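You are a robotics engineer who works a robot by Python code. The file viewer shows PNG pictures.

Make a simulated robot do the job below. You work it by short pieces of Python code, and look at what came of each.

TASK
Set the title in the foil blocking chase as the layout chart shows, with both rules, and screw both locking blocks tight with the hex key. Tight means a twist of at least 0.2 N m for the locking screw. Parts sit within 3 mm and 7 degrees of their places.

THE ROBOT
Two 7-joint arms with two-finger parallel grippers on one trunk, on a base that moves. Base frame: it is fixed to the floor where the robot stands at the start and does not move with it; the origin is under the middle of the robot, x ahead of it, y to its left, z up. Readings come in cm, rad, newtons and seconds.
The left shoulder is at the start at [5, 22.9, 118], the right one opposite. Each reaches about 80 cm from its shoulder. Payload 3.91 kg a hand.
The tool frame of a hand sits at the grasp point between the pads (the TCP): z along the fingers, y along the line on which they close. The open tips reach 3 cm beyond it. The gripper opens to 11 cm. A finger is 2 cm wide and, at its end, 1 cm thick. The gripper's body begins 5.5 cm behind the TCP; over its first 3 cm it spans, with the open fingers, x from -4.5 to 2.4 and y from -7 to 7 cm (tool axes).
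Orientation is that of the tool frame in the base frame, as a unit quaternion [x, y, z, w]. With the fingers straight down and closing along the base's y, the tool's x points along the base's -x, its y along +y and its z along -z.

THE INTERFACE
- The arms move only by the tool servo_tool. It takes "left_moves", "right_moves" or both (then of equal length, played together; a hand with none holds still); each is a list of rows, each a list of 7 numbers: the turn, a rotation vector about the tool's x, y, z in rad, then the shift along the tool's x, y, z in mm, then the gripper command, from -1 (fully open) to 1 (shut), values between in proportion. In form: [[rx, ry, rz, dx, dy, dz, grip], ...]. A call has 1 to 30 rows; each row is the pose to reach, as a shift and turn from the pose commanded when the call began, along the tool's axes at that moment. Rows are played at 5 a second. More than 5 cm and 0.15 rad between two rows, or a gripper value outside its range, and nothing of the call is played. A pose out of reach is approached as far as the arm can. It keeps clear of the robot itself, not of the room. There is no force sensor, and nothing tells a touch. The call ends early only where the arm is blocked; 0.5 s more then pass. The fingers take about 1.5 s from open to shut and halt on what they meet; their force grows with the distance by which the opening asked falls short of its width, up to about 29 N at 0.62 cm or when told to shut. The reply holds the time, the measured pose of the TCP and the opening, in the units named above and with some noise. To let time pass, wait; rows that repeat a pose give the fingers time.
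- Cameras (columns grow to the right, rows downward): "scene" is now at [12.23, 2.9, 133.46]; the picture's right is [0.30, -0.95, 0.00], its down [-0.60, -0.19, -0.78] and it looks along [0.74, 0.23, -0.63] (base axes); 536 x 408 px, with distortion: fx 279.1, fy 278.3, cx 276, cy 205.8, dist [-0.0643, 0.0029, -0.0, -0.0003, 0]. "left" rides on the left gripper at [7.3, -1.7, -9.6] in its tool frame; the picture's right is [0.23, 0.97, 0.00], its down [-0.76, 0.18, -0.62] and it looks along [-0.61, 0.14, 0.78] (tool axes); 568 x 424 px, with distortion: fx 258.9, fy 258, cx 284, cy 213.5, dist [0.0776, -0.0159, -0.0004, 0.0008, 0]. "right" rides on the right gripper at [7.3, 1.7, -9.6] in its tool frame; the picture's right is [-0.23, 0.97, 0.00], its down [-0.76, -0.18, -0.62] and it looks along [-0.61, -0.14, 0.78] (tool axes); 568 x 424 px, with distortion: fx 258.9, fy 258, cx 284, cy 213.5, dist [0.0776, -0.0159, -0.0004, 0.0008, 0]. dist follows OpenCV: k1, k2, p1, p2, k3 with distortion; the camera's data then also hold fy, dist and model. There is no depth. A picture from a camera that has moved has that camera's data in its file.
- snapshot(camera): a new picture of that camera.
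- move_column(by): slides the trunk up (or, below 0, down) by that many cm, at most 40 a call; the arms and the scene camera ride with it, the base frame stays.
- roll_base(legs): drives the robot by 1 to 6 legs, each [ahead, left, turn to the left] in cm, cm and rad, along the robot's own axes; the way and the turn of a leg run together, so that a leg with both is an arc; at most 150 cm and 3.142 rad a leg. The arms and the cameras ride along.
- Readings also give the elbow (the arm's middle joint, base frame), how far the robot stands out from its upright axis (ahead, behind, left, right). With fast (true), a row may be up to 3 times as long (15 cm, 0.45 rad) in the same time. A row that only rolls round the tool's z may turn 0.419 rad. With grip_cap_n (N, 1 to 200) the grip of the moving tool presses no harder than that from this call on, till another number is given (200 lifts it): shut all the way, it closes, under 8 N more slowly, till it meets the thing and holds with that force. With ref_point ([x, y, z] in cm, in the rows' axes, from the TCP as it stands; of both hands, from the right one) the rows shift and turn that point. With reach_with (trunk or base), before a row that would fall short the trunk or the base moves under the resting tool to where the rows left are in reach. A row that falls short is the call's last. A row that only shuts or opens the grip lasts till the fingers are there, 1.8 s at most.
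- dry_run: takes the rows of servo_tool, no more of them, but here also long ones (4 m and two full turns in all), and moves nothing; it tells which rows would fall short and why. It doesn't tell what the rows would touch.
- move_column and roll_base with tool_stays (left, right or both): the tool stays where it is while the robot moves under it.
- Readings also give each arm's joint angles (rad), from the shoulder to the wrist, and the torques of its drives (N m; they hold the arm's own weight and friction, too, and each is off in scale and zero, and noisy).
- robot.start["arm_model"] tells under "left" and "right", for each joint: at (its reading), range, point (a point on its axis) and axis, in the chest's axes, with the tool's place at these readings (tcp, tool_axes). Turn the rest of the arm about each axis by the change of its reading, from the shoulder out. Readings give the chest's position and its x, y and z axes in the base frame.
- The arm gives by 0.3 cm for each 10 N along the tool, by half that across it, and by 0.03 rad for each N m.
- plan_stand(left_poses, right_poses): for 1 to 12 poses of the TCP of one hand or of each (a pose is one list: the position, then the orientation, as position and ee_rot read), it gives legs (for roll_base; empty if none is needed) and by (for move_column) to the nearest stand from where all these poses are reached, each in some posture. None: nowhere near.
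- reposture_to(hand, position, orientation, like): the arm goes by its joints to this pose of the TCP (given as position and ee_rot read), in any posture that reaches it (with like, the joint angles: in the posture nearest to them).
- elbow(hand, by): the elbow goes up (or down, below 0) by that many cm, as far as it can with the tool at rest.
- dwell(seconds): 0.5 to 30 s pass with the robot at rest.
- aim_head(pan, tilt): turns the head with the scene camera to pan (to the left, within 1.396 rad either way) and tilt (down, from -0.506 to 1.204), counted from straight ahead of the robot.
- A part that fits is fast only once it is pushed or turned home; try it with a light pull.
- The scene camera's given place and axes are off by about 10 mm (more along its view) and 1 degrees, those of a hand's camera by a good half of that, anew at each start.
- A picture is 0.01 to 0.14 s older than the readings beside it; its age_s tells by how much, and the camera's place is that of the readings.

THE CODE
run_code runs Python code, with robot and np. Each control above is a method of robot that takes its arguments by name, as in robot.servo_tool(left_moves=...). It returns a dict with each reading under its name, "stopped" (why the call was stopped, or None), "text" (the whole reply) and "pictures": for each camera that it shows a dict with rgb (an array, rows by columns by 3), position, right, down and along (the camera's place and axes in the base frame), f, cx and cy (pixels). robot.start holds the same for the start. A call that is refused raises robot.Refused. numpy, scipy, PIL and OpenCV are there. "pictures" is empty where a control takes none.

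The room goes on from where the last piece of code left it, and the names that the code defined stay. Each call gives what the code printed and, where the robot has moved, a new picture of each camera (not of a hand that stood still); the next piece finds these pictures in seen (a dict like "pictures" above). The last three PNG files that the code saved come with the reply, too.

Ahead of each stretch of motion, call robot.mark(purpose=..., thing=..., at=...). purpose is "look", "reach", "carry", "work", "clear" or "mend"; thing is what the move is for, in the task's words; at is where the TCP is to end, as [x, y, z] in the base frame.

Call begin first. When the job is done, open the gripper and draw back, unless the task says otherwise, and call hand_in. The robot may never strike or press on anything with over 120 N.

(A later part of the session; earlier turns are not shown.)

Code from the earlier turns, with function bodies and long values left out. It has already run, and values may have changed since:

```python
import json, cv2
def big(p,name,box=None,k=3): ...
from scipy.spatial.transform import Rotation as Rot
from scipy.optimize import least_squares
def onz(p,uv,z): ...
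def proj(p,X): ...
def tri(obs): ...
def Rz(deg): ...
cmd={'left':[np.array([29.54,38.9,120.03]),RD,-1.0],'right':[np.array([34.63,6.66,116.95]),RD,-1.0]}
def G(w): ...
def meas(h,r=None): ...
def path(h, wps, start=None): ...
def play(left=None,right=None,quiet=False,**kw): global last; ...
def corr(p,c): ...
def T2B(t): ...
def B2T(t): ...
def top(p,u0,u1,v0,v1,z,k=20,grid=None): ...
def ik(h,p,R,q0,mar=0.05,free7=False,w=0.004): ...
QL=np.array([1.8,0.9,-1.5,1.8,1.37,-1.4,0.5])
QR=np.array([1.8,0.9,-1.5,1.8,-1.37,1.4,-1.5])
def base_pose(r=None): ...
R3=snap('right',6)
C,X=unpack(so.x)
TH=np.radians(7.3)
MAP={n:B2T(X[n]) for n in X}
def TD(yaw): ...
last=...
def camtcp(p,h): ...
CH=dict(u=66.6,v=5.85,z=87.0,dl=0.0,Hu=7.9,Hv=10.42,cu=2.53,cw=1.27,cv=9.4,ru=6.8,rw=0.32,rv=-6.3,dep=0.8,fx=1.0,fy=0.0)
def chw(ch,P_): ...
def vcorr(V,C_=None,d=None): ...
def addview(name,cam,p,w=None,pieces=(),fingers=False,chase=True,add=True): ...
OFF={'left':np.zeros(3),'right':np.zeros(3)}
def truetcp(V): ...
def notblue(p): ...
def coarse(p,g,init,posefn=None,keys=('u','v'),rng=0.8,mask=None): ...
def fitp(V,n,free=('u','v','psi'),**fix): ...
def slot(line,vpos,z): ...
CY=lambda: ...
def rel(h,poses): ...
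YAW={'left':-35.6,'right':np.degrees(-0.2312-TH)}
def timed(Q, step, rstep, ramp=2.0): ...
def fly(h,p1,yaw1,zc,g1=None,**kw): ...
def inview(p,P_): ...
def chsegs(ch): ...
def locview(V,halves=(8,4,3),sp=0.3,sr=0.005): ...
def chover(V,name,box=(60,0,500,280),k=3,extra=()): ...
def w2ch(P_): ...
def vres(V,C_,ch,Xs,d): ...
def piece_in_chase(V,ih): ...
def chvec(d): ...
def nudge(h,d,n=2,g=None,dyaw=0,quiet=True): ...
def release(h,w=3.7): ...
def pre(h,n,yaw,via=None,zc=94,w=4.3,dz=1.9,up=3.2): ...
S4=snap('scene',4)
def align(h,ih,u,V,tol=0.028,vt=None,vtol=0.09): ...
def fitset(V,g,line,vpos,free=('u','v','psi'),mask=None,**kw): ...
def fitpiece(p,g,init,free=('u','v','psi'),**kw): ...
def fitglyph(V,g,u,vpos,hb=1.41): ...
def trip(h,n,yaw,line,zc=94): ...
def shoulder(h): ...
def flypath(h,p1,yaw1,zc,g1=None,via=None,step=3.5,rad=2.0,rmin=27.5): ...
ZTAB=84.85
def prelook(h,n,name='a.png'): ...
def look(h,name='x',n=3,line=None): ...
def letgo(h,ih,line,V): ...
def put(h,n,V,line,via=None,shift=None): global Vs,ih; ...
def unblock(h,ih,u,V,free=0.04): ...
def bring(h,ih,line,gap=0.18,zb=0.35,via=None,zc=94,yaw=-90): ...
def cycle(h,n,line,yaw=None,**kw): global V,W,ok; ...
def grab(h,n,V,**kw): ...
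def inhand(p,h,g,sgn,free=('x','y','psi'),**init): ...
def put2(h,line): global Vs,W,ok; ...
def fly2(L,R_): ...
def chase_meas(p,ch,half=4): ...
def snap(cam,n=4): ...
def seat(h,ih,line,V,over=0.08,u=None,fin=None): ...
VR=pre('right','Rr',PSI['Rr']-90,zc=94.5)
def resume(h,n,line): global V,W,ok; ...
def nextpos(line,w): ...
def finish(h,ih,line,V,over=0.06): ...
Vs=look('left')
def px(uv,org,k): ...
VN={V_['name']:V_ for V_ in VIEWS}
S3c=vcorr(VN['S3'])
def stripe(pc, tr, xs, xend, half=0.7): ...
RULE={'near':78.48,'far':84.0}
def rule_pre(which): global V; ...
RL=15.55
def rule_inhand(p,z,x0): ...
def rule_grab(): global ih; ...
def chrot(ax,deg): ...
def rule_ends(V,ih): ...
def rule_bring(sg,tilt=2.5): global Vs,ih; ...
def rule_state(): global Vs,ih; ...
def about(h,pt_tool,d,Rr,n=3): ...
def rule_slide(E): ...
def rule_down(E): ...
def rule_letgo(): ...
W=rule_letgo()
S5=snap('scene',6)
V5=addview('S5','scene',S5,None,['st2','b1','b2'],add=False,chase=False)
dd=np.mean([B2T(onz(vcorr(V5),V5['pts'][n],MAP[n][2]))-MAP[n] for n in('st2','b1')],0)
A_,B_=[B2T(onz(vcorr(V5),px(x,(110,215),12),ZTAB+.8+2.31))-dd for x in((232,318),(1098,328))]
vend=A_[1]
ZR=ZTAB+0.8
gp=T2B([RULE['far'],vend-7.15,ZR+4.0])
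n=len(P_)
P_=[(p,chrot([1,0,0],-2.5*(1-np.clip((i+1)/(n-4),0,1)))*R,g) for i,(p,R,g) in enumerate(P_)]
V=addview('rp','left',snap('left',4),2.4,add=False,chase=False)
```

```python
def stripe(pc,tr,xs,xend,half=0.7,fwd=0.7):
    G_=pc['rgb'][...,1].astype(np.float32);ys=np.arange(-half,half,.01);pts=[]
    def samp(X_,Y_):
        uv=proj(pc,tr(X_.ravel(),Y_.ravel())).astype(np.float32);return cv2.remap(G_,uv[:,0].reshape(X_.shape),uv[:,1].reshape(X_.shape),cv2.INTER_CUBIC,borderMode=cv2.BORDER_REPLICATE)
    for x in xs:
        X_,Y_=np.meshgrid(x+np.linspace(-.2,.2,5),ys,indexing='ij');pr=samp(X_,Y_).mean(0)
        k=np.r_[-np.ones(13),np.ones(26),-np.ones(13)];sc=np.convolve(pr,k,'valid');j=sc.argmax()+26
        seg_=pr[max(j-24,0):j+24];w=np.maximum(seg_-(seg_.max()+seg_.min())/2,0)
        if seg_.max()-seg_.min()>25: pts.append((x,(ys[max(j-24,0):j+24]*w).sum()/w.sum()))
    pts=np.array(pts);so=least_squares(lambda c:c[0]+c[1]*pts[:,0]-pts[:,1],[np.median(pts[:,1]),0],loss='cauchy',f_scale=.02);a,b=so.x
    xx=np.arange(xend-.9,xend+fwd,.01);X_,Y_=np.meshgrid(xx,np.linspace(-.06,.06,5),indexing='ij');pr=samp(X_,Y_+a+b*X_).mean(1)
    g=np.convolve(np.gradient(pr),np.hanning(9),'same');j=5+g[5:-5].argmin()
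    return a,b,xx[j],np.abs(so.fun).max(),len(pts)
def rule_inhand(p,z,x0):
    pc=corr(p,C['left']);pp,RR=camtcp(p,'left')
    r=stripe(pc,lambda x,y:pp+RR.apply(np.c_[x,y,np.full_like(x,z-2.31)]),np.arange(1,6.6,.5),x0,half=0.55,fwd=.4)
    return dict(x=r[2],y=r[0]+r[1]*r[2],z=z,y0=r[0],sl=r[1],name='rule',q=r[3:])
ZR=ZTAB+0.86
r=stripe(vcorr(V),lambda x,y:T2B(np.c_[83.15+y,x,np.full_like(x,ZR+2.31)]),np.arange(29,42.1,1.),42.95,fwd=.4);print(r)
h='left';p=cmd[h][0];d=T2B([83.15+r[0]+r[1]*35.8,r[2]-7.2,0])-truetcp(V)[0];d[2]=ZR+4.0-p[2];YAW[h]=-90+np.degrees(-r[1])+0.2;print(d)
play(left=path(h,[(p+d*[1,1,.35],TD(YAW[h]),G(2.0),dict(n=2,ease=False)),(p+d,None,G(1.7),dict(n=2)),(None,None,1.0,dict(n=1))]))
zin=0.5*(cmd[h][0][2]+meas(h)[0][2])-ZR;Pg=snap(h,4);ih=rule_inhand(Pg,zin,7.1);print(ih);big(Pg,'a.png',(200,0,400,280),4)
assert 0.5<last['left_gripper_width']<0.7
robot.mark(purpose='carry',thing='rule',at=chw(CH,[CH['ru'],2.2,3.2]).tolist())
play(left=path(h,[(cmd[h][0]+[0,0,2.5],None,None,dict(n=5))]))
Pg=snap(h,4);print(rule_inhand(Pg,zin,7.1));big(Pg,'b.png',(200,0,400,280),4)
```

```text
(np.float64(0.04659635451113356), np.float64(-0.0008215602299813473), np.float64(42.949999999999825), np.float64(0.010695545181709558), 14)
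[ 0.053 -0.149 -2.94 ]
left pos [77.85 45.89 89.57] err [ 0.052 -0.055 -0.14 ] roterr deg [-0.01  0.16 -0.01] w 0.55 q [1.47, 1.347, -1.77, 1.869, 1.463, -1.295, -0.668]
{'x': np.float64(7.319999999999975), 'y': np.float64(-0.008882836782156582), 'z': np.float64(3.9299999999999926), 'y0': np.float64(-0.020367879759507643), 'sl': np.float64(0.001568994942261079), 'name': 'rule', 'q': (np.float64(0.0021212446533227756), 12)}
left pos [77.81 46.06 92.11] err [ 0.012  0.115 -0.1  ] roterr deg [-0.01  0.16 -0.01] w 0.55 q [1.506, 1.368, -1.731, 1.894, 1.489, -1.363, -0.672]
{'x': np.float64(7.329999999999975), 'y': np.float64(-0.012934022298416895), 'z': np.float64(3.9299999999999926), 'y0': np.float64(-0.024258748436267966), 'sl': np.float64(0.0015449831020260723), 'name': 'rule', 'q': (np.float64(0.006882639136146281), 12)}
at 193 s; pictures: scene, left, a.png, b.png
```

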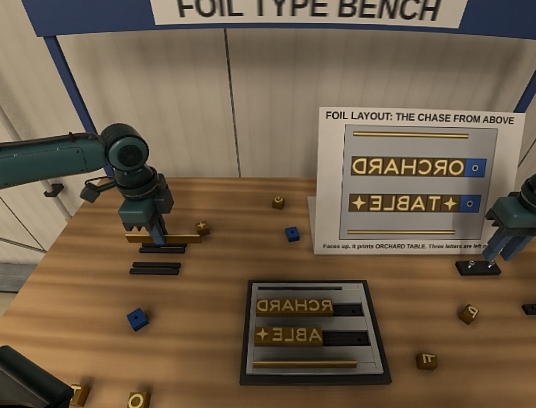

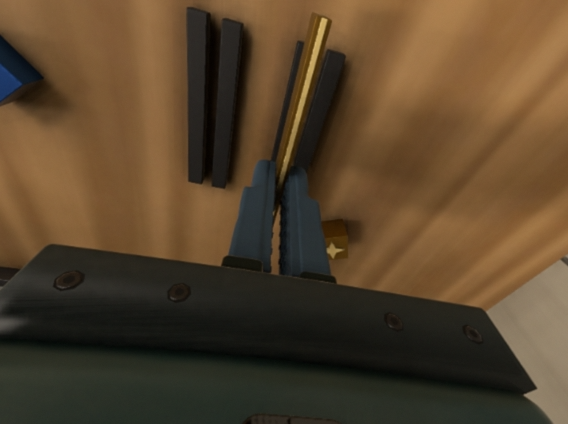

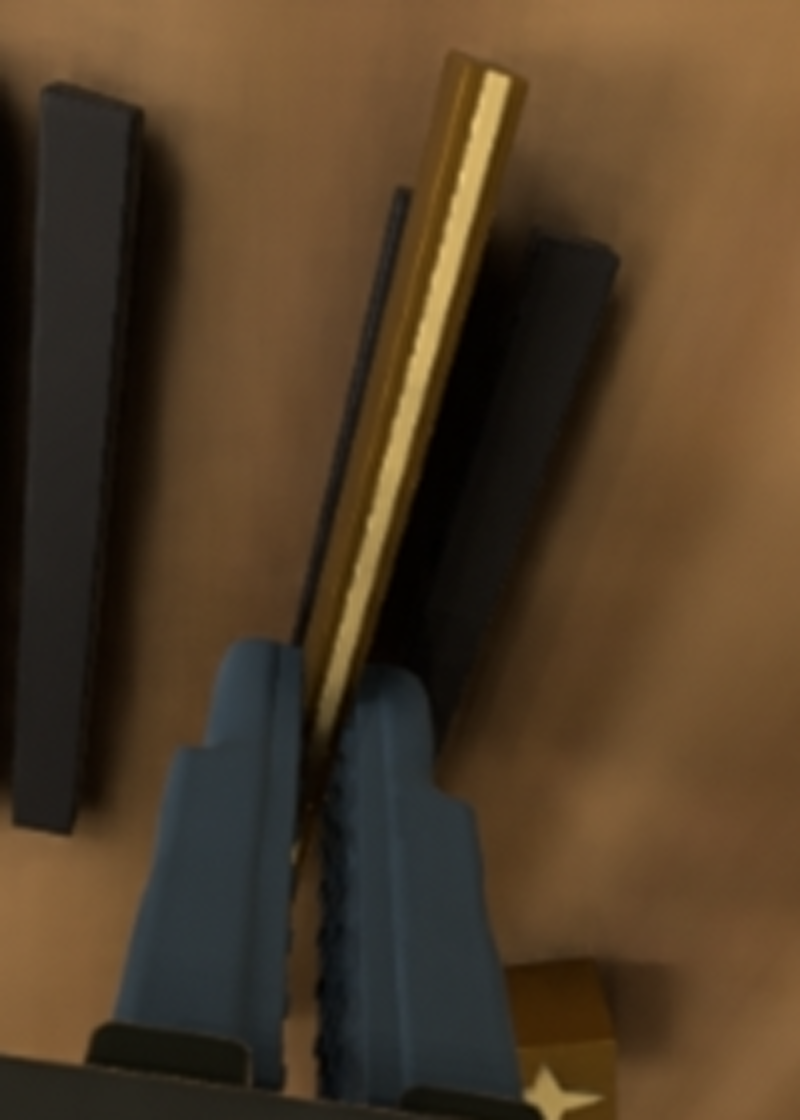

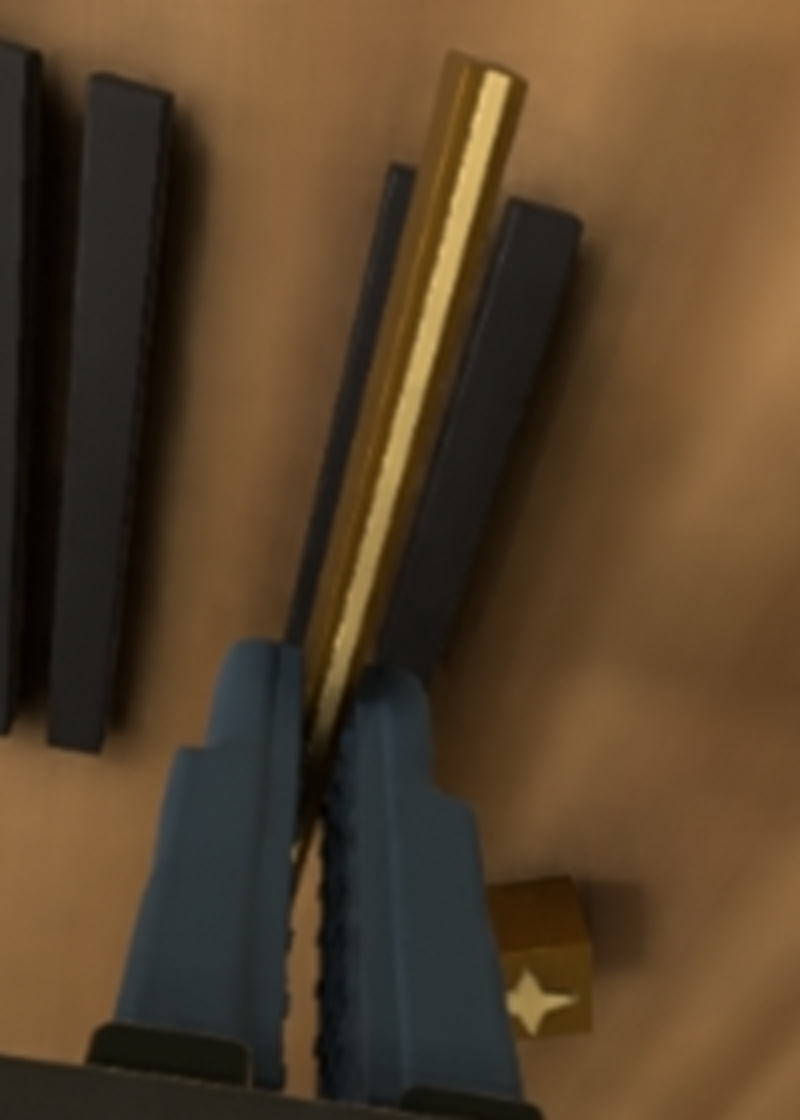

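```python
h='left';sg=1;tilt=2.5;R0=TD(-90+CY()+0.15);R1=chrot([1,0,0],-tilt)*R0;off=R1.apply([ih['x'],0,ih['z']])
P_=flypath(h,chw(CH,[sg*CH['ru'],8.9,0.4])-off-chvec([0.13,0,-0.03]),-90+CY()+.15,94.5,step=2.2);n=len(P_)
P_=[(p,chrot([1,0,0],-tilt*np.clip((i-2)/(n-6),0,1))*R,g) for i,(p,R,g) in enumerate(P_)];play(left=P_);YAW[h]=-90+CY()
E=rule_state();chover(Vs,'c.png',(130,0,470,290),3)
```

```text
left pos [71.77 16.96 91.48] err [ 0.129  0.116 -0.194] roterr deg [0.14 0.09 0.19] w 0.55 q [1.541, 0.606, -1.775, 1.95, 1.457, -1.333, 0.154]
 look n=28 out=0 rms=0.29 sd [0.021 0.027 0.037] tcp [6.868 1.757 4.474] true-cmd [ 0.242 -0.002 -0.201] read-cmd [ 0.143  0.098 -0.194] lm [('H', np.float64(-0.01)), ('C', np.float64(0.0)), ('R', np.float64(0.0)), ('L', np.float64(0.01)), ('B', np.float64(-0.01)), ('A', np.float64(-0.0))]
ends [6.831 8.878 0.195] [ 6.85  -6.654  0.947] in hand x 7.320 y -0.013 [11.56, 0.17, 9.54, 1.2, -0.11, 0.07, 0.0]
at 197 s; pictures: scene, left, c.png
```

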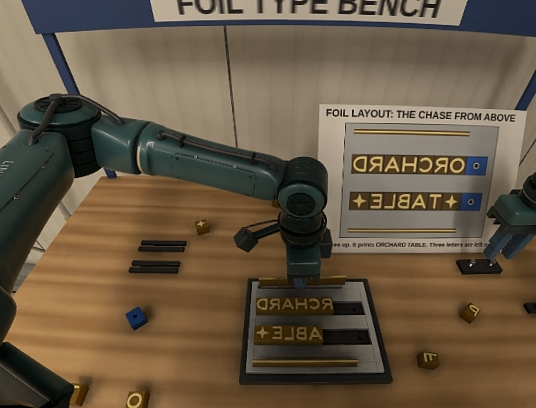

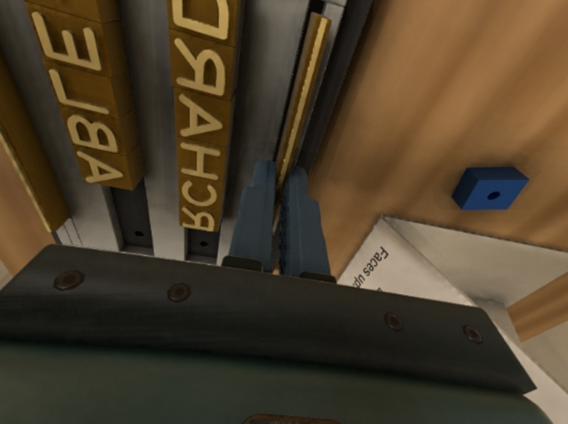

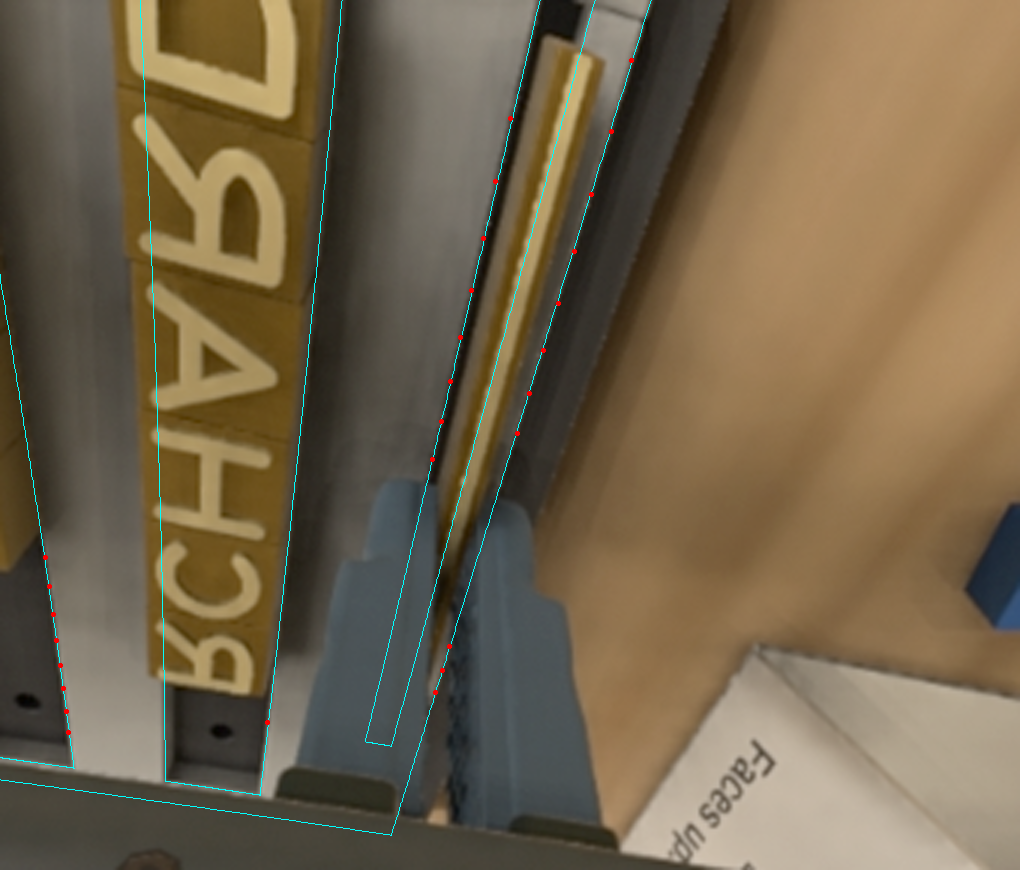

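```python
p=cmd['left'][0]
play(left=path('left',[(p+chvec([-0.11,0,-0.05]),None,None,dict(n=1)),(p+chvec([-0.11,0,-0.42]),None,None,dict(n=2))]),quiet=True);E=rule_state()
if E[0][2]<-0.08:
    E=rule_slide(E)
```

```text
look n=20 out=0 rms=0.18 sd [0.019 0.026 0.031] tcp [6.696 1.712 4.231] true-cmd [ 0.18  -0.046 -0.025] read-cmd [0.138 0.063 0.026] lm [('H', np.float64(-0.01)), ('C', np.float64(0.01)), ('R', np.float64(0.01)), ('L', np.float64(0.01)), ('B', np.float64(-0.01)), ('A', np.float64(-0.0))]
ends [ 6.656  8.861 -0.002] [ 6.713 -6.675  0.649] in hand x 7.330 y -0.016 [10.62, -0.31, 7.97, 0.88, -0.11, 0.04, 0.01]
at 198 s; pictures: scene
```

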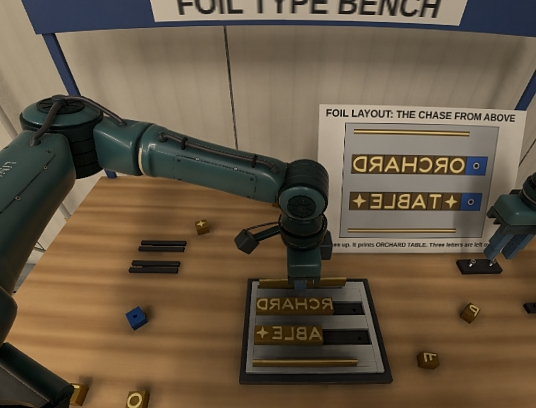

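```python
nudge('left',[0.14,0.0,-0.07],2);E=rule_state()
if E[0][2]<-0.07:
    E=rule_slide(E)
```

```text
look n=17 out=0 rms=0.18 sd [0.018 0.028 0.033] tcp [6.754 1.749 3.991] true-cmd [ 0.098 -0.01  -0.195] read-cmd [ 0.03   0.079 -0.104] lm [('H', np.float64(-0.01)), ('C', np.float64(0.0)), ('R', np.float64(0.0)), ('L', np.float64(0.01)), ('B', np.float64(-0.0)), ('A', np.float64(-0.0))]
ends [ 6.716  8.889 -0.257] [ 6.747 -6.646  0.427] in hand x 7.330 y -0.020 [11.78, 0.43, 10.1, 1.0, -0.2, 0.03, -0.04]
 look n=17 out=0 rms=0.14 sd [0.018 0.028 0.032] tcp [6.758 2.179 4.099] true-cmd [ 0.113 -0.061 -0.044] read-cmd [0.135 0.009 0.128] lm [('H', np.float64(-0.01)), ('C', np.float64(0.0)), ('R', np.float64(0.0)), ('L', np.float64(0.02)), ('B', np.float64(-0.01)), ('A', np.float64(0.0))]
ends [ 6.731  9.295 -0.188] [ 6.76  -6.236  0.581] in hand x 7.330 y -0.018 [11.48, 0.77, 9.77, 1.04, -0.02, -0.31, -0.03]
at 199 s; pictures: scene, left
```

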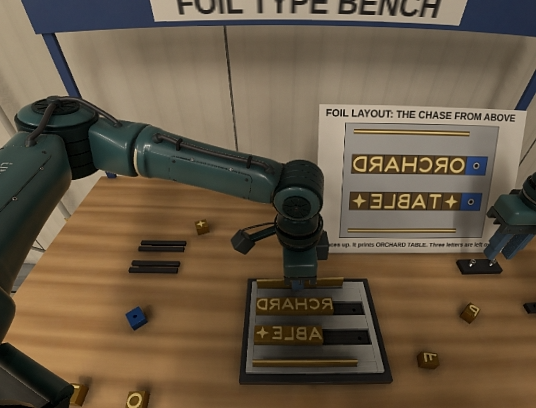

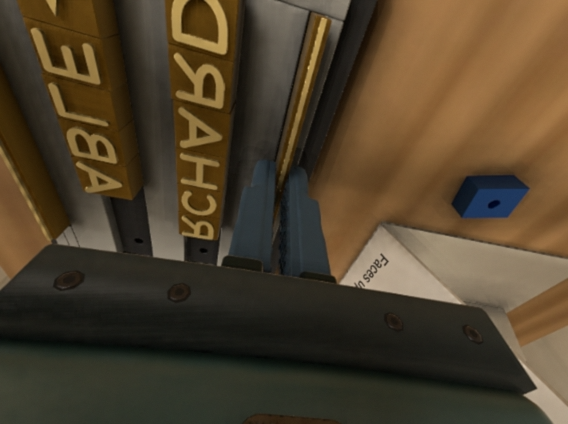

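```python
tl=np.degrees((E[1][2]-E[0][2])/RL)
about('left',[ih['x'],0,ih['z']],[0.0,0.05,-0.68-E[0][2]],chrot([1,0,0],tl),n=4);E=rule_state()
```

```text
look n=14 out=0 rms=0.23 sd [0.016 0.029 0.032] tcp [6.739 1.986 3.237] true-cmd [ 0.094 -0.102 -0.056] read-cmd [ 0.029  0.042 -0.141] lm [('H', np.float64(-0.01)), ('C', np.float64(-0.0)), ('R', np.float64(0.01)), ('L', np.float64(0.02)), ('B', np.float64(-0.01)), ('A', np.float64(0.0))]
ends [ 6.758  9.297 -0.71 ] [ 6.687 -6.252 -0.674] in hand x 7.330 y -0.016 [11.34, 0.8, 8.3, 0.66, -0.06, -0.63, -0.04]
at 201 s; pictures: scene, left
```

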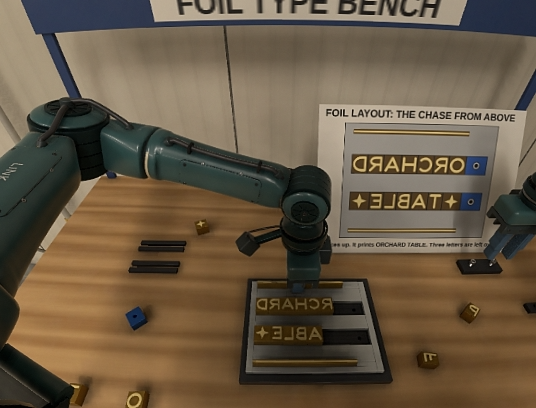

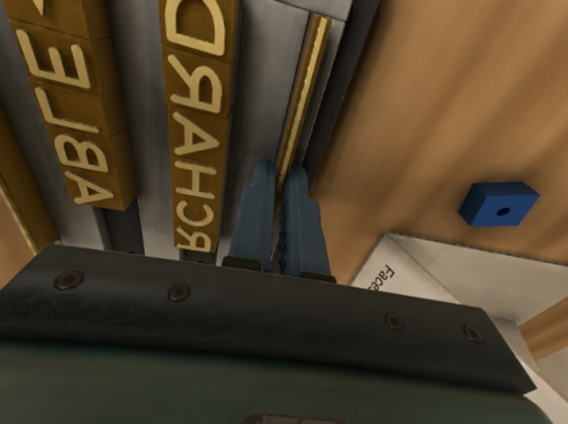

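```python
robot.mark(purpose='clear',thing='rule',at=(cmd['left'][0]+[0,0,4]).tolist());release('left',1.9);W=look('left')
print(stripe(vcorr(W),lambda x,y:chw(CH,np.c_[CH['ru']+y,x,np.full_like(x,1.53)]),np.arange(2,9.1,1.),9.3,fwd=.3))
RS2=snap('right',16)
def gam(p,g=0.5,gain=1.0):
    q=dict(p);q['rgb']=(255*np.clip(gain*p['rgb']/255.,0,1)**g).astype(np.uint8);return q
big(gam(RS2,.6,2.5),'a.png',(50,0,200,95),9)
big(gam(VR['p'],.6,2.5),'b.png',(0,225,140,325),9)
big(gam(R3,.6,2.5),'c.png',(155,85,265,190),11)
```

```text
look n=13 out=0 rms=0.13 sd [0.016 0.031 0.033] tcp [6.77  2.131 3.219] true-cmd [ 0.126  0.043 -0.074] read-cmd [-0.001  0.117  0.139] lm [('H', np.float64(-0.02)), ('C', np.float64(0.0)), ('L', np.float64(0.02)), ('B', np.float64(-0.0)), ('A', np.float64(0.01))]
(np.float64(-0.024408575372194603), np.float64(0.0020444105180208497), np.float64(9.299999999999981), np.float64(0.0037380228689539094), 8)
at 201 s; pictures: scene, left, a.png, b.png, c.png
```

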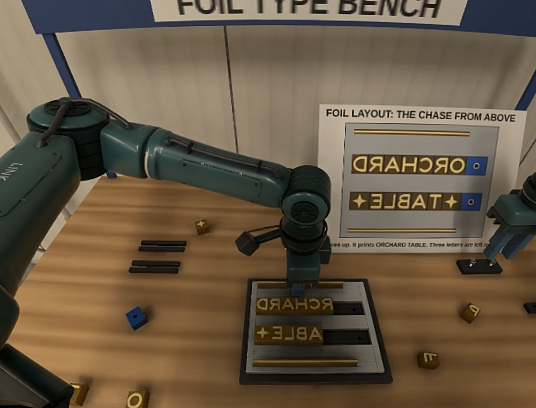

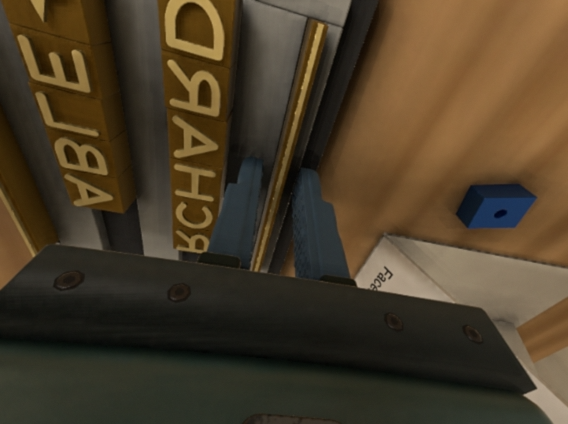

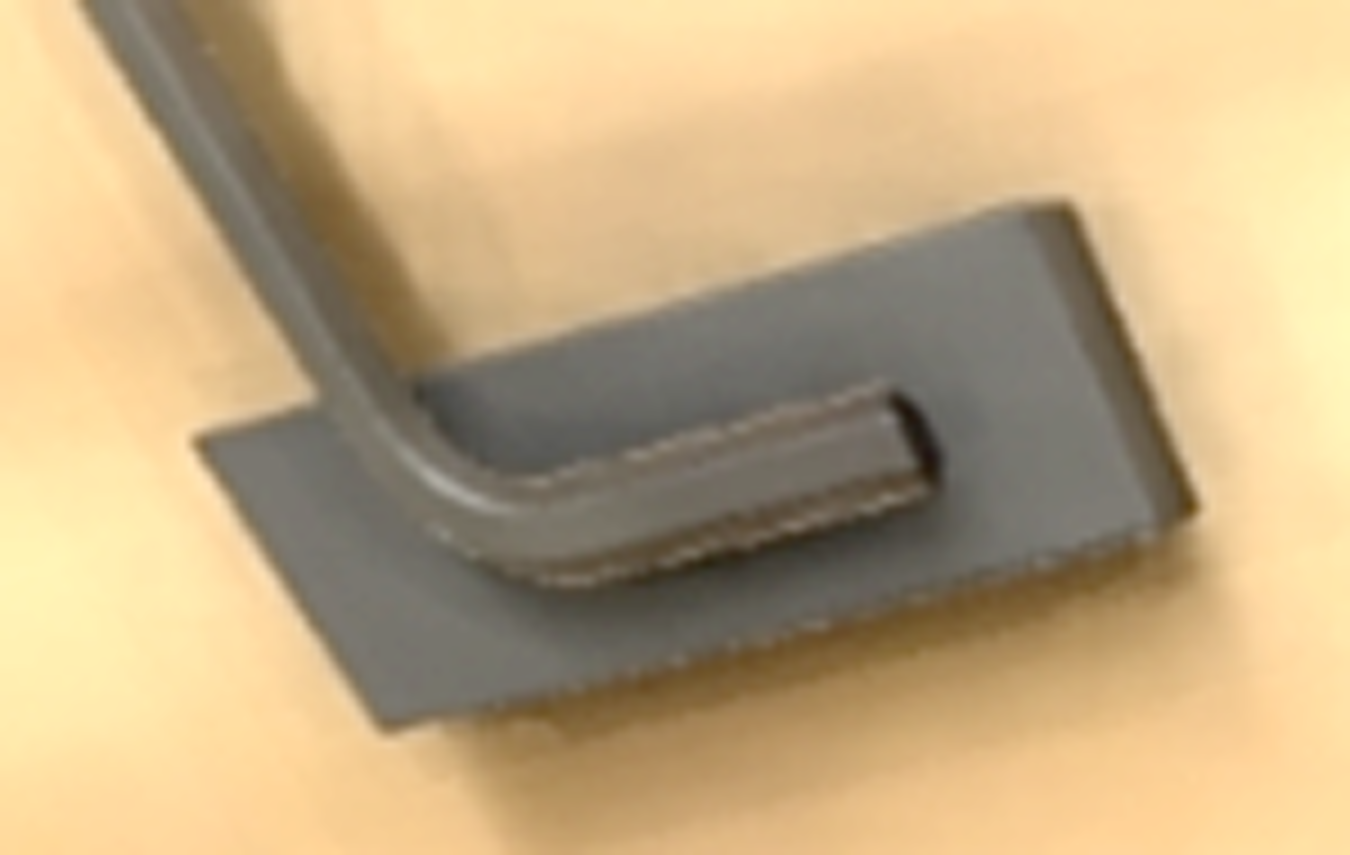

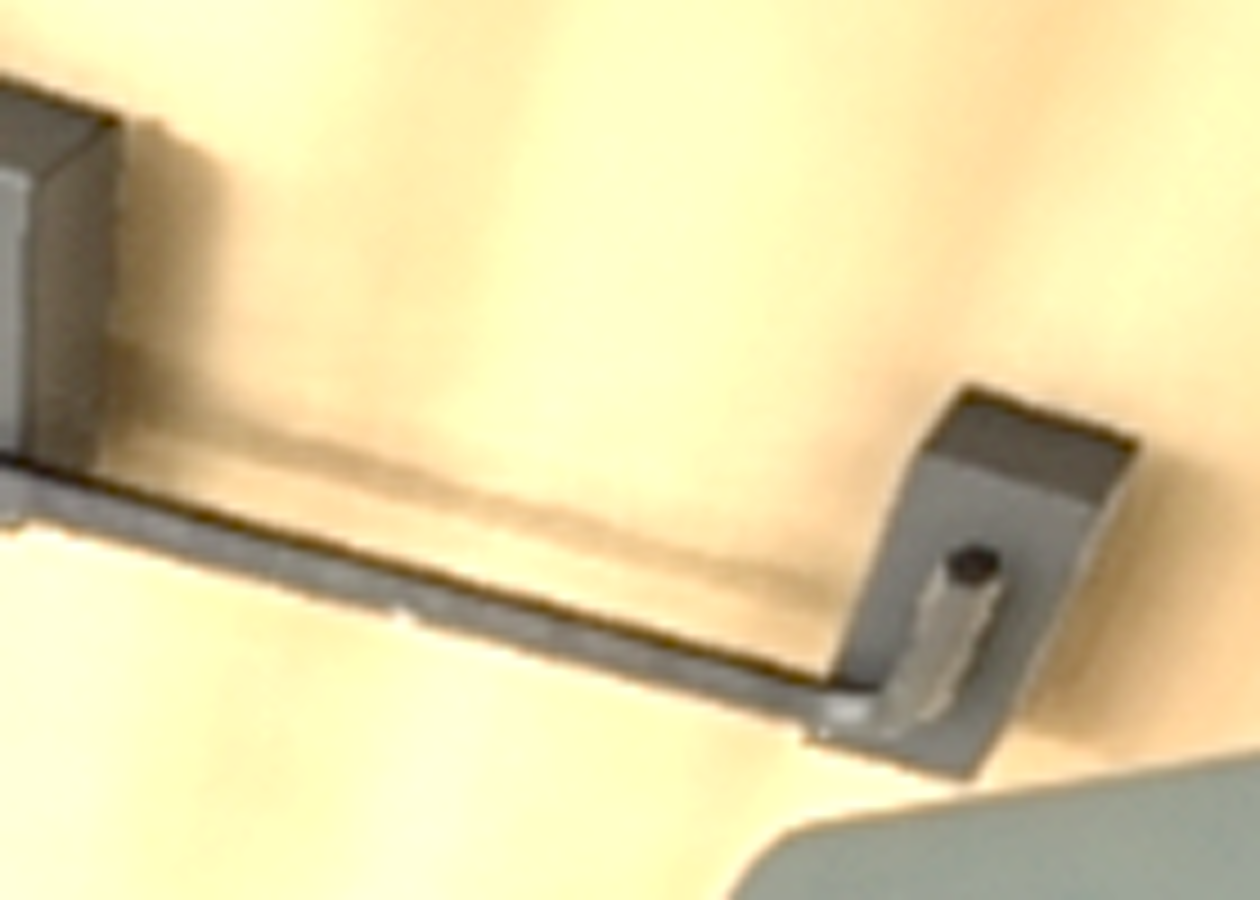

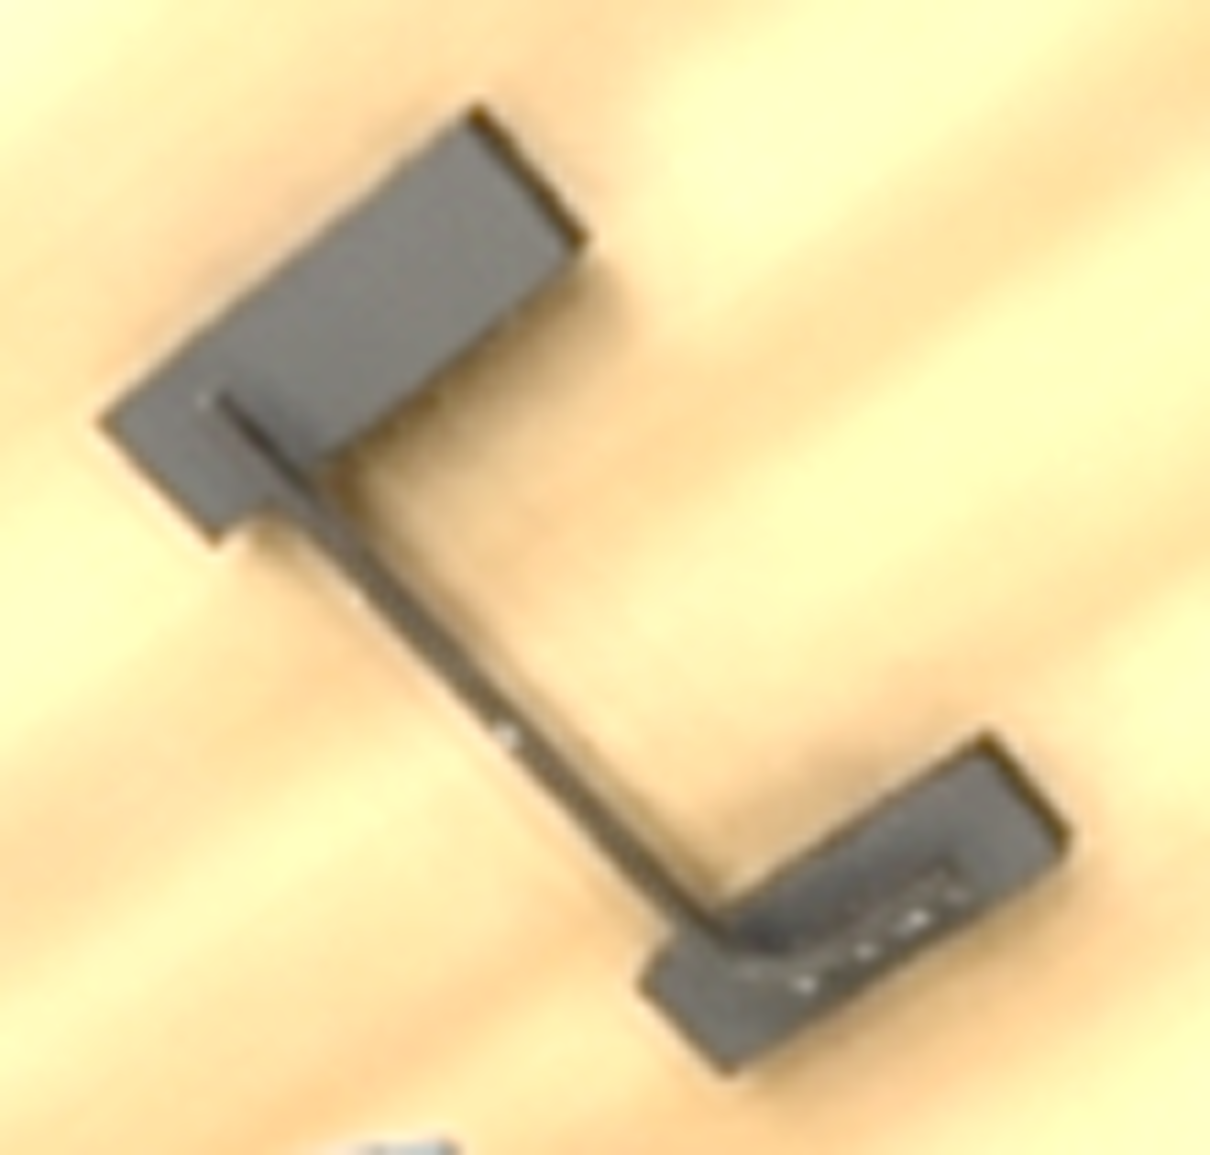

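```python
RS2v=addview('RS2','right',RS2,2.6,add=False,chase=False)
a,b,c=vcorr(RS2v),vcorr(VR),vcorr(VN['R3'])
for n,(pa,pb,pc_) in dict(r1=((193,440),(803,738),(640,985)),r2=((387,732),(968,780),(728,1075)),r3=((1158,525),(1098,508),(1058,845)),tip=((918,440),(975,565),(958,878))).items():
    X1,e=tri([(a,px(pa,(50,0),9)),(b,px(pb,(0,225),9)),(c,px(pc_,(155,85),11))]);print(n,B2T(X1),e)
top(gam(c,.6,2.5),53,71,-44,-31,86.25,60,1).save('a.png');top(gam(a,.6,2.5),64,71,-44,-31,86.25,100,1).save('b.png')
big(gam(RS2,.8,1.2),'c.png',(290,145,340,195),20)
X1,e=tri([(a,px((861,686),(100,0),4)),(c,px((882,921),(150,5),5)),(S3c,px((692,647),(300,100),4))]);print('screw head',B2T(X1),e)
X1,e=tri([(a,px((528,655),(100,0),4)),(c,px((672,958),(150,5),5)),(S3c,px((808,678),(300,100),4))]);print('holder',B2T(X1),e)
```

```text
RS2 0 0 {}
r1 [ 68.13  -41.199  85.898] [array([-0.7,  0.9]), array([-0. ,  0.1]), array([ 0.2, -0.4])]
r2 [ 69.826 -41.193  85.869] [array([-1.1,  0.2]), array([0.2, 0. ]), array([ 0.2, -0.3])]
r3 [ 69.765 -35.372  85.828] [array([-1.5, -0.1]), array([-0.6, -0.9]), array([0.7, 0.5])]
tip [ 69.088 -36.494  86.232] [array([-0.7,  1.5]), array([-0.1,  0.4]), array([ 0.2, -0.9])]
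screw head [ 78.528 -28.352  87.452] [array([0.2, 1.6]), array([-0. , -0.5]), array([0.2, 0.3])]
holder [ 76.88  -34.408  86.63 ] [array([0. , 1.4]), array([0.9, 0.4]), array([0.6, 1.1])]
at 201 s; pictures: a.png, b.png, c.png
```

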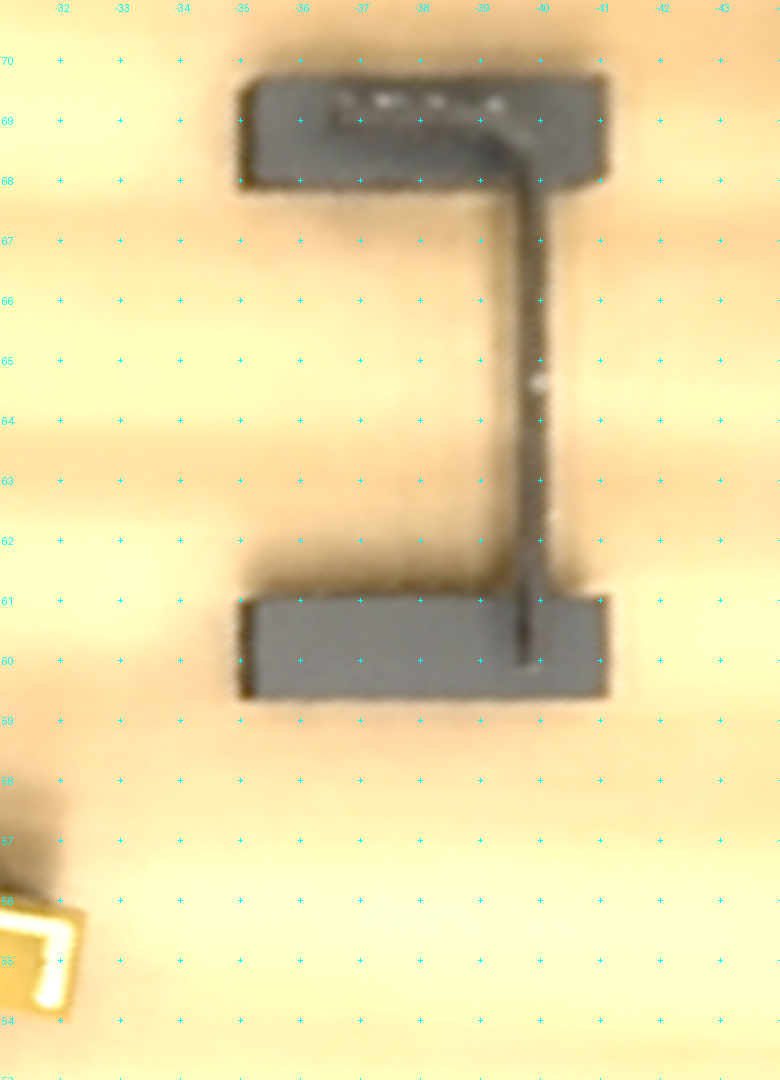

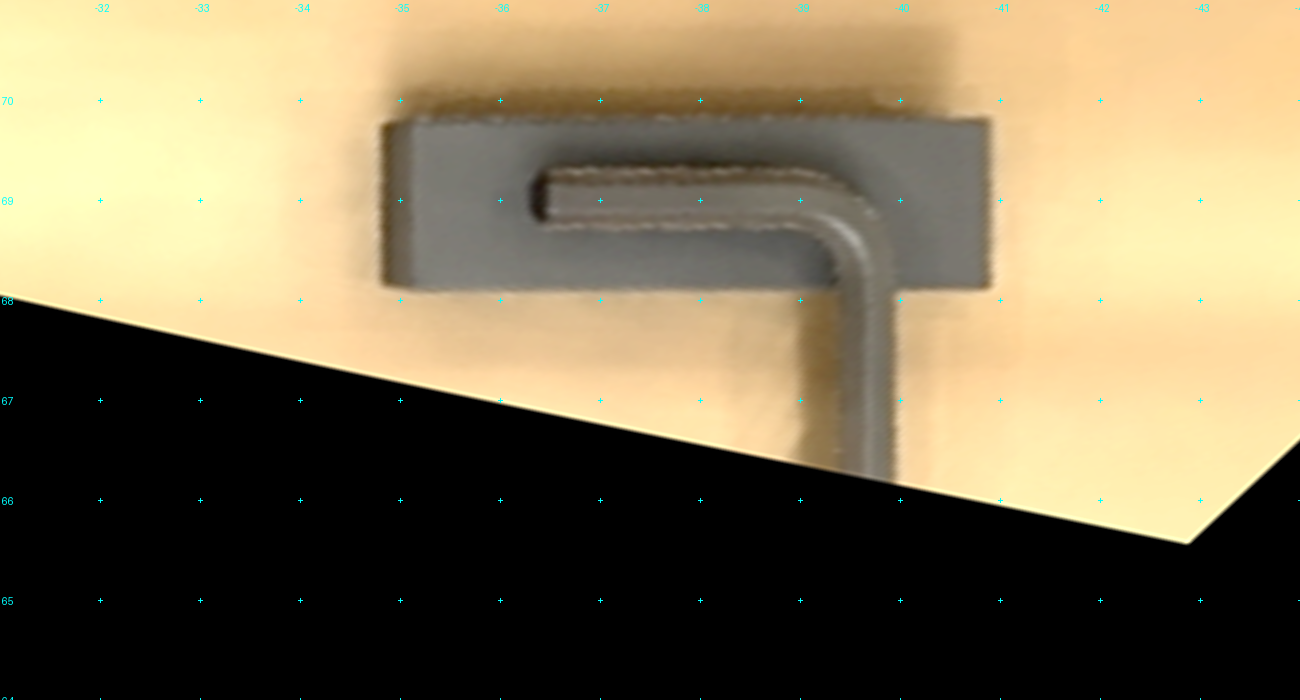

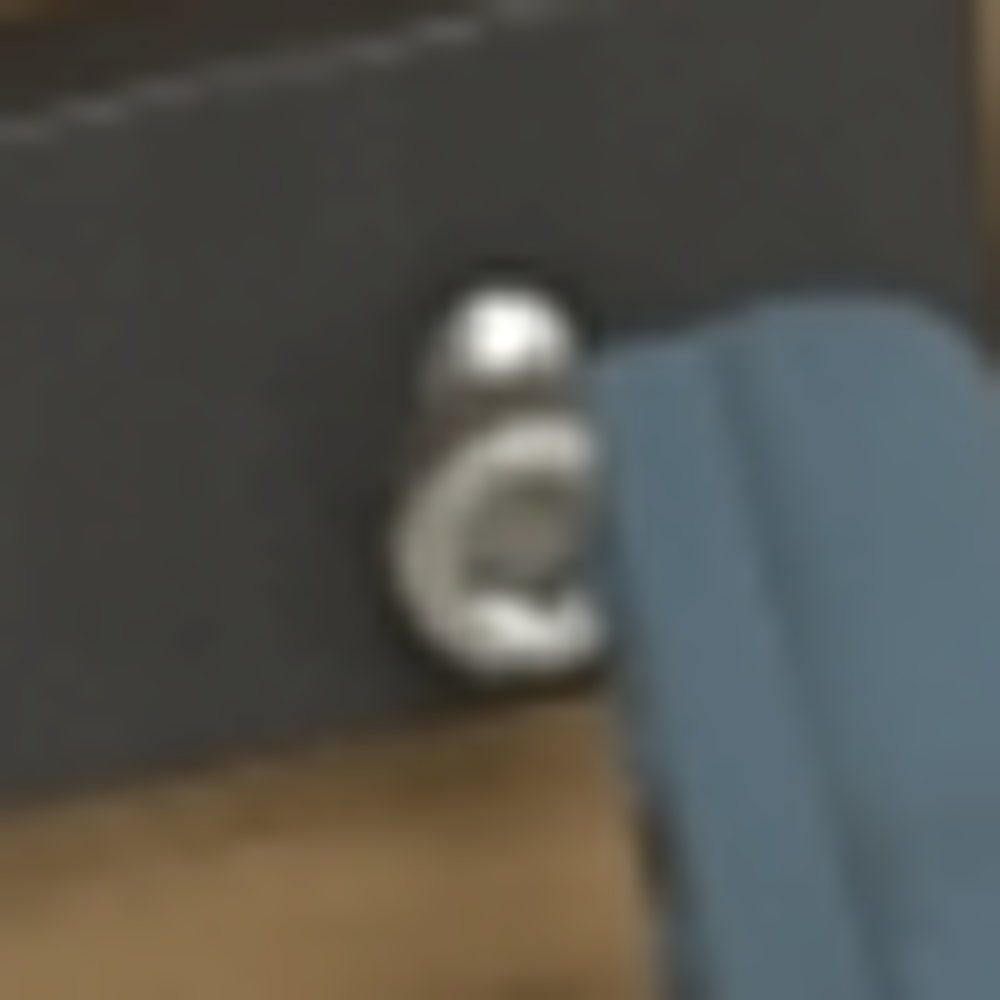

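```python
R1c=vcorr(VN['R1']);R0c=vcorr(VN['R0'])
for p,uvs in((R1c,[(132,110),(165,150),(195,185)]),(R0c,[(20,62),(60,115),(100,165),(135,205)])):
    print([B2T(onz(p,uv,0))[:2].round(0) for uv in uvs])
print('bench right corner',B2T(onz(vcorr(VN['R3']),(50,107),ZTAB)),'side table',[B2T(onz(R1c,uv,ZTAB)).round(0) for uv in[(189,77),(152,0),(0,158)]])
def inch(p,R,st):
    c=T2B([st[0],st[1],st[3]]);Ri=Rz(st[2]+np.degrees(TH)).inv();return Ri.apply(p-c),Ri*R
JL=[('T',55,41.1,89,-89),('T',55,41.1,95,-89),('O',54.4,31.6,89,-85),('O',54.4,31.6,95,-85),('st2',89.3,29,89,-66),('b1',67.4,36.4,89,-139),('b2',88.1,8.3,89,-76),('b2',88.1,8.3,94,-76),('c',64.1,-2,90,-90),('c',69.1,-2,90,-90),('k',64.1,-2,100,-90),('k',69.1,-2,100,-90)]
JR=[('s1',78.6,-28.4,90,0),('s2',78.6,-33,90,0),('c',64.1,-2,91,-90),('c',69.1,-2,91,-90),('key',62.5,-39.9,88.5,-180)]
for st in[(31,-9,-3,118),(31,-7,0,118),(30,-6,0,118)]:
    print(st,T2B(st[:2]))
    for h,J_,Q in(('left',JL,QL),('right',JR,QR)):
        for n,u,v,z,y in J_:
            p,R=inch(T2B([u,v,z]),TD(y),st);q,ok,pt=ik(h,p,R,Q,free7=True);print('  ',h,n,ok,'%.1f'%np.linalg.norm(p+[0,0,19]-pt[1]),q.round(2))
big(R1,'a.png',None,2)
```

```text
[array([  43., -103.]), array([  63., -101.]), array([ 84., -98.])]
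[array([   8., -104.]), array([  29., -107.]), array([  55., -110.]), array([  82., -111.])]
bench right corner [ 50.746 -51.969  84.85 ] side table [array([ 35., -41.,  85.]), array([ 28., -40.,  85.]), array([ 36., -71.,  85.])]
(31, -9, -3, 118) [31.892 -4.988]
   left T True 34.2 [ 1.43  2.02 -1.83  2.08  1.43 -1.2  -1.41]
   left T True 33.0 [ 1.55  2.08 -1.7   2.13  1.5  -1.44 -1.45]
   left O True 26.8 [ 1.35  1.94 -1.83  2.36  1.29 -1.19 -0.97]
   left O True 25.2 [ 1.51  2.02 -1.7   2.42  1.45 -1.43 -1.03]
   left st2 True 55.2 [ 1.39  0.83 -1.6   1.02  1.55 -1.37 -0.91]
   left b1 True 39.1 [ 1.49  1.59 -1.81  1.88  1.47 -1.26 -2.07]
   left b2 True 52.2 [ 1.42  0.55 -1.65  1.23  1.5  -1.38 -0.59]
   left b2 True 51.4 [ 1.5   0.57 -1.61  1.27  1.54 -1.47 -0.57]
   left c True 32.4 [ 1.48  0.58 -1.81  2.16  1.35 -1.38  0.09]
   left c True 36.6 [ 1.48  0.57 -1.77  1.99  1.4  -1.37 -0.07]
   left k True 31.1 [ 1.65  0.6  -1.62  2.2   1.63 -1.53  0.08]
   left k True 35.5 [ 1.64  0.59 -1.61  2.03  1.62 -1.54 -0.08]
   right s1 True 44.9 [ 1.52  0.65 -1.79  1.62 -1.62  1.33 -2.21]
   right s2 True 44.7 [ 1.52  0.76 -1.79  1.63 -1.62  1.32 -2.31]
   right c True 42.8 [ 1.49 -0.01 -1.75  1.72 -1.68  1.41  0.12]
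   right c True 46.4 [ 1.51 -0.01 -1.76  1.55 -1.63  1.38 -0.05]
   right key True 30.6 [ 1.37  1.29 -1.75  2.22 -1.84  1.32  0.93]
(31, -7, 0, 118) [31.638 -3.004]
   left T True 33.1 [ 1.42  1.92 -1.82  2.13  1.4  -1.21 -1.32]
   left T True 31.8 [ 1.55  1.98 -1.7   2.18  1.49 -1.44 -1.35]
   left O True 26.2 [ 1.38  1.81 -1.83  2.39  1.26 -1.23 -0.86]
   left O True 24.5 [ 1.52  1.88 -1.71  2.45  1.44 -1.44 -0.91]
   left st2 True 55.8 [ 1.39  0.72 -1.59  0.97  1.54 -1.38 -0.89]
   left b1 True 38.8 [ 1.49  1.48 -1.81  1.9   1.46 -1.27 -1.99]
   left b2 True 53.6 [ 1.42  0.41 -1.64  1.13  1.49 -1.4  -0.59]
   left b2 True 52.9 [ 1.49  0.44 -1.6   1.18  1.53 -1.48 -0.58]
   left c True 34.5 [ 1.48  0.44 -1.79  2.07  1.37 -1.39  0.09]
   left c True 38.7 [ 1.48  0.43 -1.76  1.9   1.41 -1.38 -0.08]
   left k True 33.3 [ 1.65  0.47 -1.61  2.12  1.63 -1.53  0.08]
   left k True 37.6 [ 1.63  0.46 -1.6   1.95  1.62 -1.54 -0.08]
   right s1 True 43.6 [ 1.52  0.78 -1.79  1.69 -1.63  1.32 -2.22]
   right s2 True 43.7 [ 1.52  0.88 -1.79  1.68 -1.63  1.32 -2.33]
   right c True 40.4 [ 1.48  0.12 -1.74  1.83 -1.71  1.42  0.16]
   right c True 44.0 [ 1.5   0.11 -1.75  1.67 -1.66  1.39 -0.01]
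   right key True 30.2 [ 1.41  1.42 -1.8   2.24 -1.84  1.28  0.86]
(30, -6, 0, 118) [30.519 -2.139]
   left T True 32.9 [ 1.43  1.88 -1.82  2.13  1.39 -1.22 -1.27]
   left T True 31.6 [ 1.55  1.94 -1.7   2.18  1.49 -1.45 -1.3 ]
   left O True 26.3 [ 1.39  1.76 -1.84  2.38  1.26 -1.25 -0.81]
   left O True 24.7 [ 1.53  1.82 -1.71  2.44  1.44 -1.45 -0.86]
   left st2 True 56.5 [ 1.39  0.66 -1.58  0.91  1.53 -1.39 -0.9 ]
   left b1 True 39.1 [ 1.49  1.44 -1.81  1.88  1.46 -1.27 -1.96]
   left b2 True 54.7 [ 1.41  0.36 -1.62  1.06  1.49 -1.4  -0.62]
   left b2 True 54.0 [ 1.49  0.38 -1.6   1.11  1.53 -1.49 -0.6 ]
   left c True 35.8 [ 1.48  0.41 -1.78  2.02  1.38 -1.39  0.06]
   left c True 40.0 [ 1.47  0.4  -1.75  1.85  1.42 -1.39 -0.1 ]
   left k True 34.7 [ 1.64  0.43 -1.61  2.07  1.63 -1.53  0.06]
   left k True 39.0 [ 1.63  0.42 -1.6   1.89  1.62 -1.55 -0.1 ]
   right s1 True 44.5 [ 1.52  0.78 -1.79  1.64 -1.62  1.32 -2.27]
   right s2 True 44.7 [ 1.52  0.88 -1.79  1.63 -1.62  1.32 -2.38]
   right c True 40.4 [ 1.48  0.15 -1.74  1.83 -1.71  1.42  0.12]
   right c True 44.2 [ 1.51  0.14 -1.75  1.66 -1.65  1.39 -0.04]
   right key True 31.4 [ 1.42  1.42 -1.8   2.19 -1.82  1.28  0.81]
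Traceback (most recent call last):
  File "code85", line 15, in <module>
    big(R1,'a.png',None,2)
    ~~~^^^^^^^^^^^^^^^^^^^
  File "code1", line 12, in big
    Image.fromarray(cv2.resize(np.ascontiguousarray(im),None,fx=k,fy=k,interpolation=cv2.INTER_CUBIC)).save(name)
                    ~~~~~~~~~~^^^^^^^^^^^^^^^^^^^^^^^^^^^^^^^^^^^^^^^^^^^^^^^^^^^^^^^^^^^^^^^^^^^^^^^
cv2.error: OpenCV(4.12.0) :-1: error: (-5:Bad argument) in function 'resize'
> Overload resolution failed:
>  - src data type = object is not supported
>  - Expected Ptr<cv::UMat> for argument 'src'
at 201 s; pictures: none, as the robot has not moved
```

```python
play(left=path('left',[(cmd['left'][0]+[0,0,5],None,None,dict(n=3))]))
c0,a0=base_pose();c1=T2B([30,-8,0]);a1=TH+np.radians(-2);da=a1-a0
d=Rot.from_euler('z',-(a0+da/2)).apply(c1-c0)[:2]/np.sinc(da/2/np.pi);print(d,da)
robot.mark(purpose='reach',thing='type T',at=T2B([55,41.1,88.95]).tolist())
rb={h:meas(h)[0]-cmd[h][0] for h in cmd}
last=robot.roll_base(legs=[[float(d[0]),float(d[1]),float(da)]],tool_stays='right');print(last['text'])
print(B2T(base_pose()[0]),np.degrees(base_pose()[1]-TH))
```

```text
left pos [71.63 17.26 95.26] err [ 0.014  0.086 -0.031] roterr deg [-0.09  0.05 -0.13] w 1.97 q [1.597, 0.595, -1.735, 1.958, 1.536, -1.429, 0.154]
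[  1.605 -20.602] 0.32365610354571855
clock: 206.7
left_position: [69.37, 9.94, 95.24]
left_ee_rot: [0.527, 0.85, 0.001, -0.003]
left_gripper_width: 1.97
left_joint angles: [1.597, 0.593, -1.737, 1.955, 1.536, -1.429, 0.152]
left_joint torques: [11.22, -0.62, 9.14, 0.19, 0.05, -0.08, -0.03]
left_elbow: [58.21, 37.62, 118.76]
right_position: [79.69, -19.15, 95.2]
right_ee_rot: [-0.065, 0.998, -0.001, 0.001]
right_gripper_width: 2.59
right_joint angles: [1.562, 0.771, -1.691, 1.735, -1.602, 1.447, -2.21]
right_joint torques: [13.91, -0.43, 6.11, -1.18, -0.01, -0.21, -0.29]
right_elbow: [63.46, -44.11, 118.12]
trunk travel left (down, up): [-40.4, 9.9]
robot x, y, heading: [30.33, -3.87, 0.092]
stands out: [52.0, 29.5, 44.7, 49.6]
chest position: [30.78, -4.0, 118.38]
chest axes: [[0.9952, 0.0982, -0.0002], [-0.0982, 0.9952, 0.0004], [0.0002, -0.0003, 1.0]]
head pan, tilt: [0.353, 0.721]
[ 30.022  -7.879 118.38 ] -1.6646594798302425
at 207 s; pictures: scene, right, left
```

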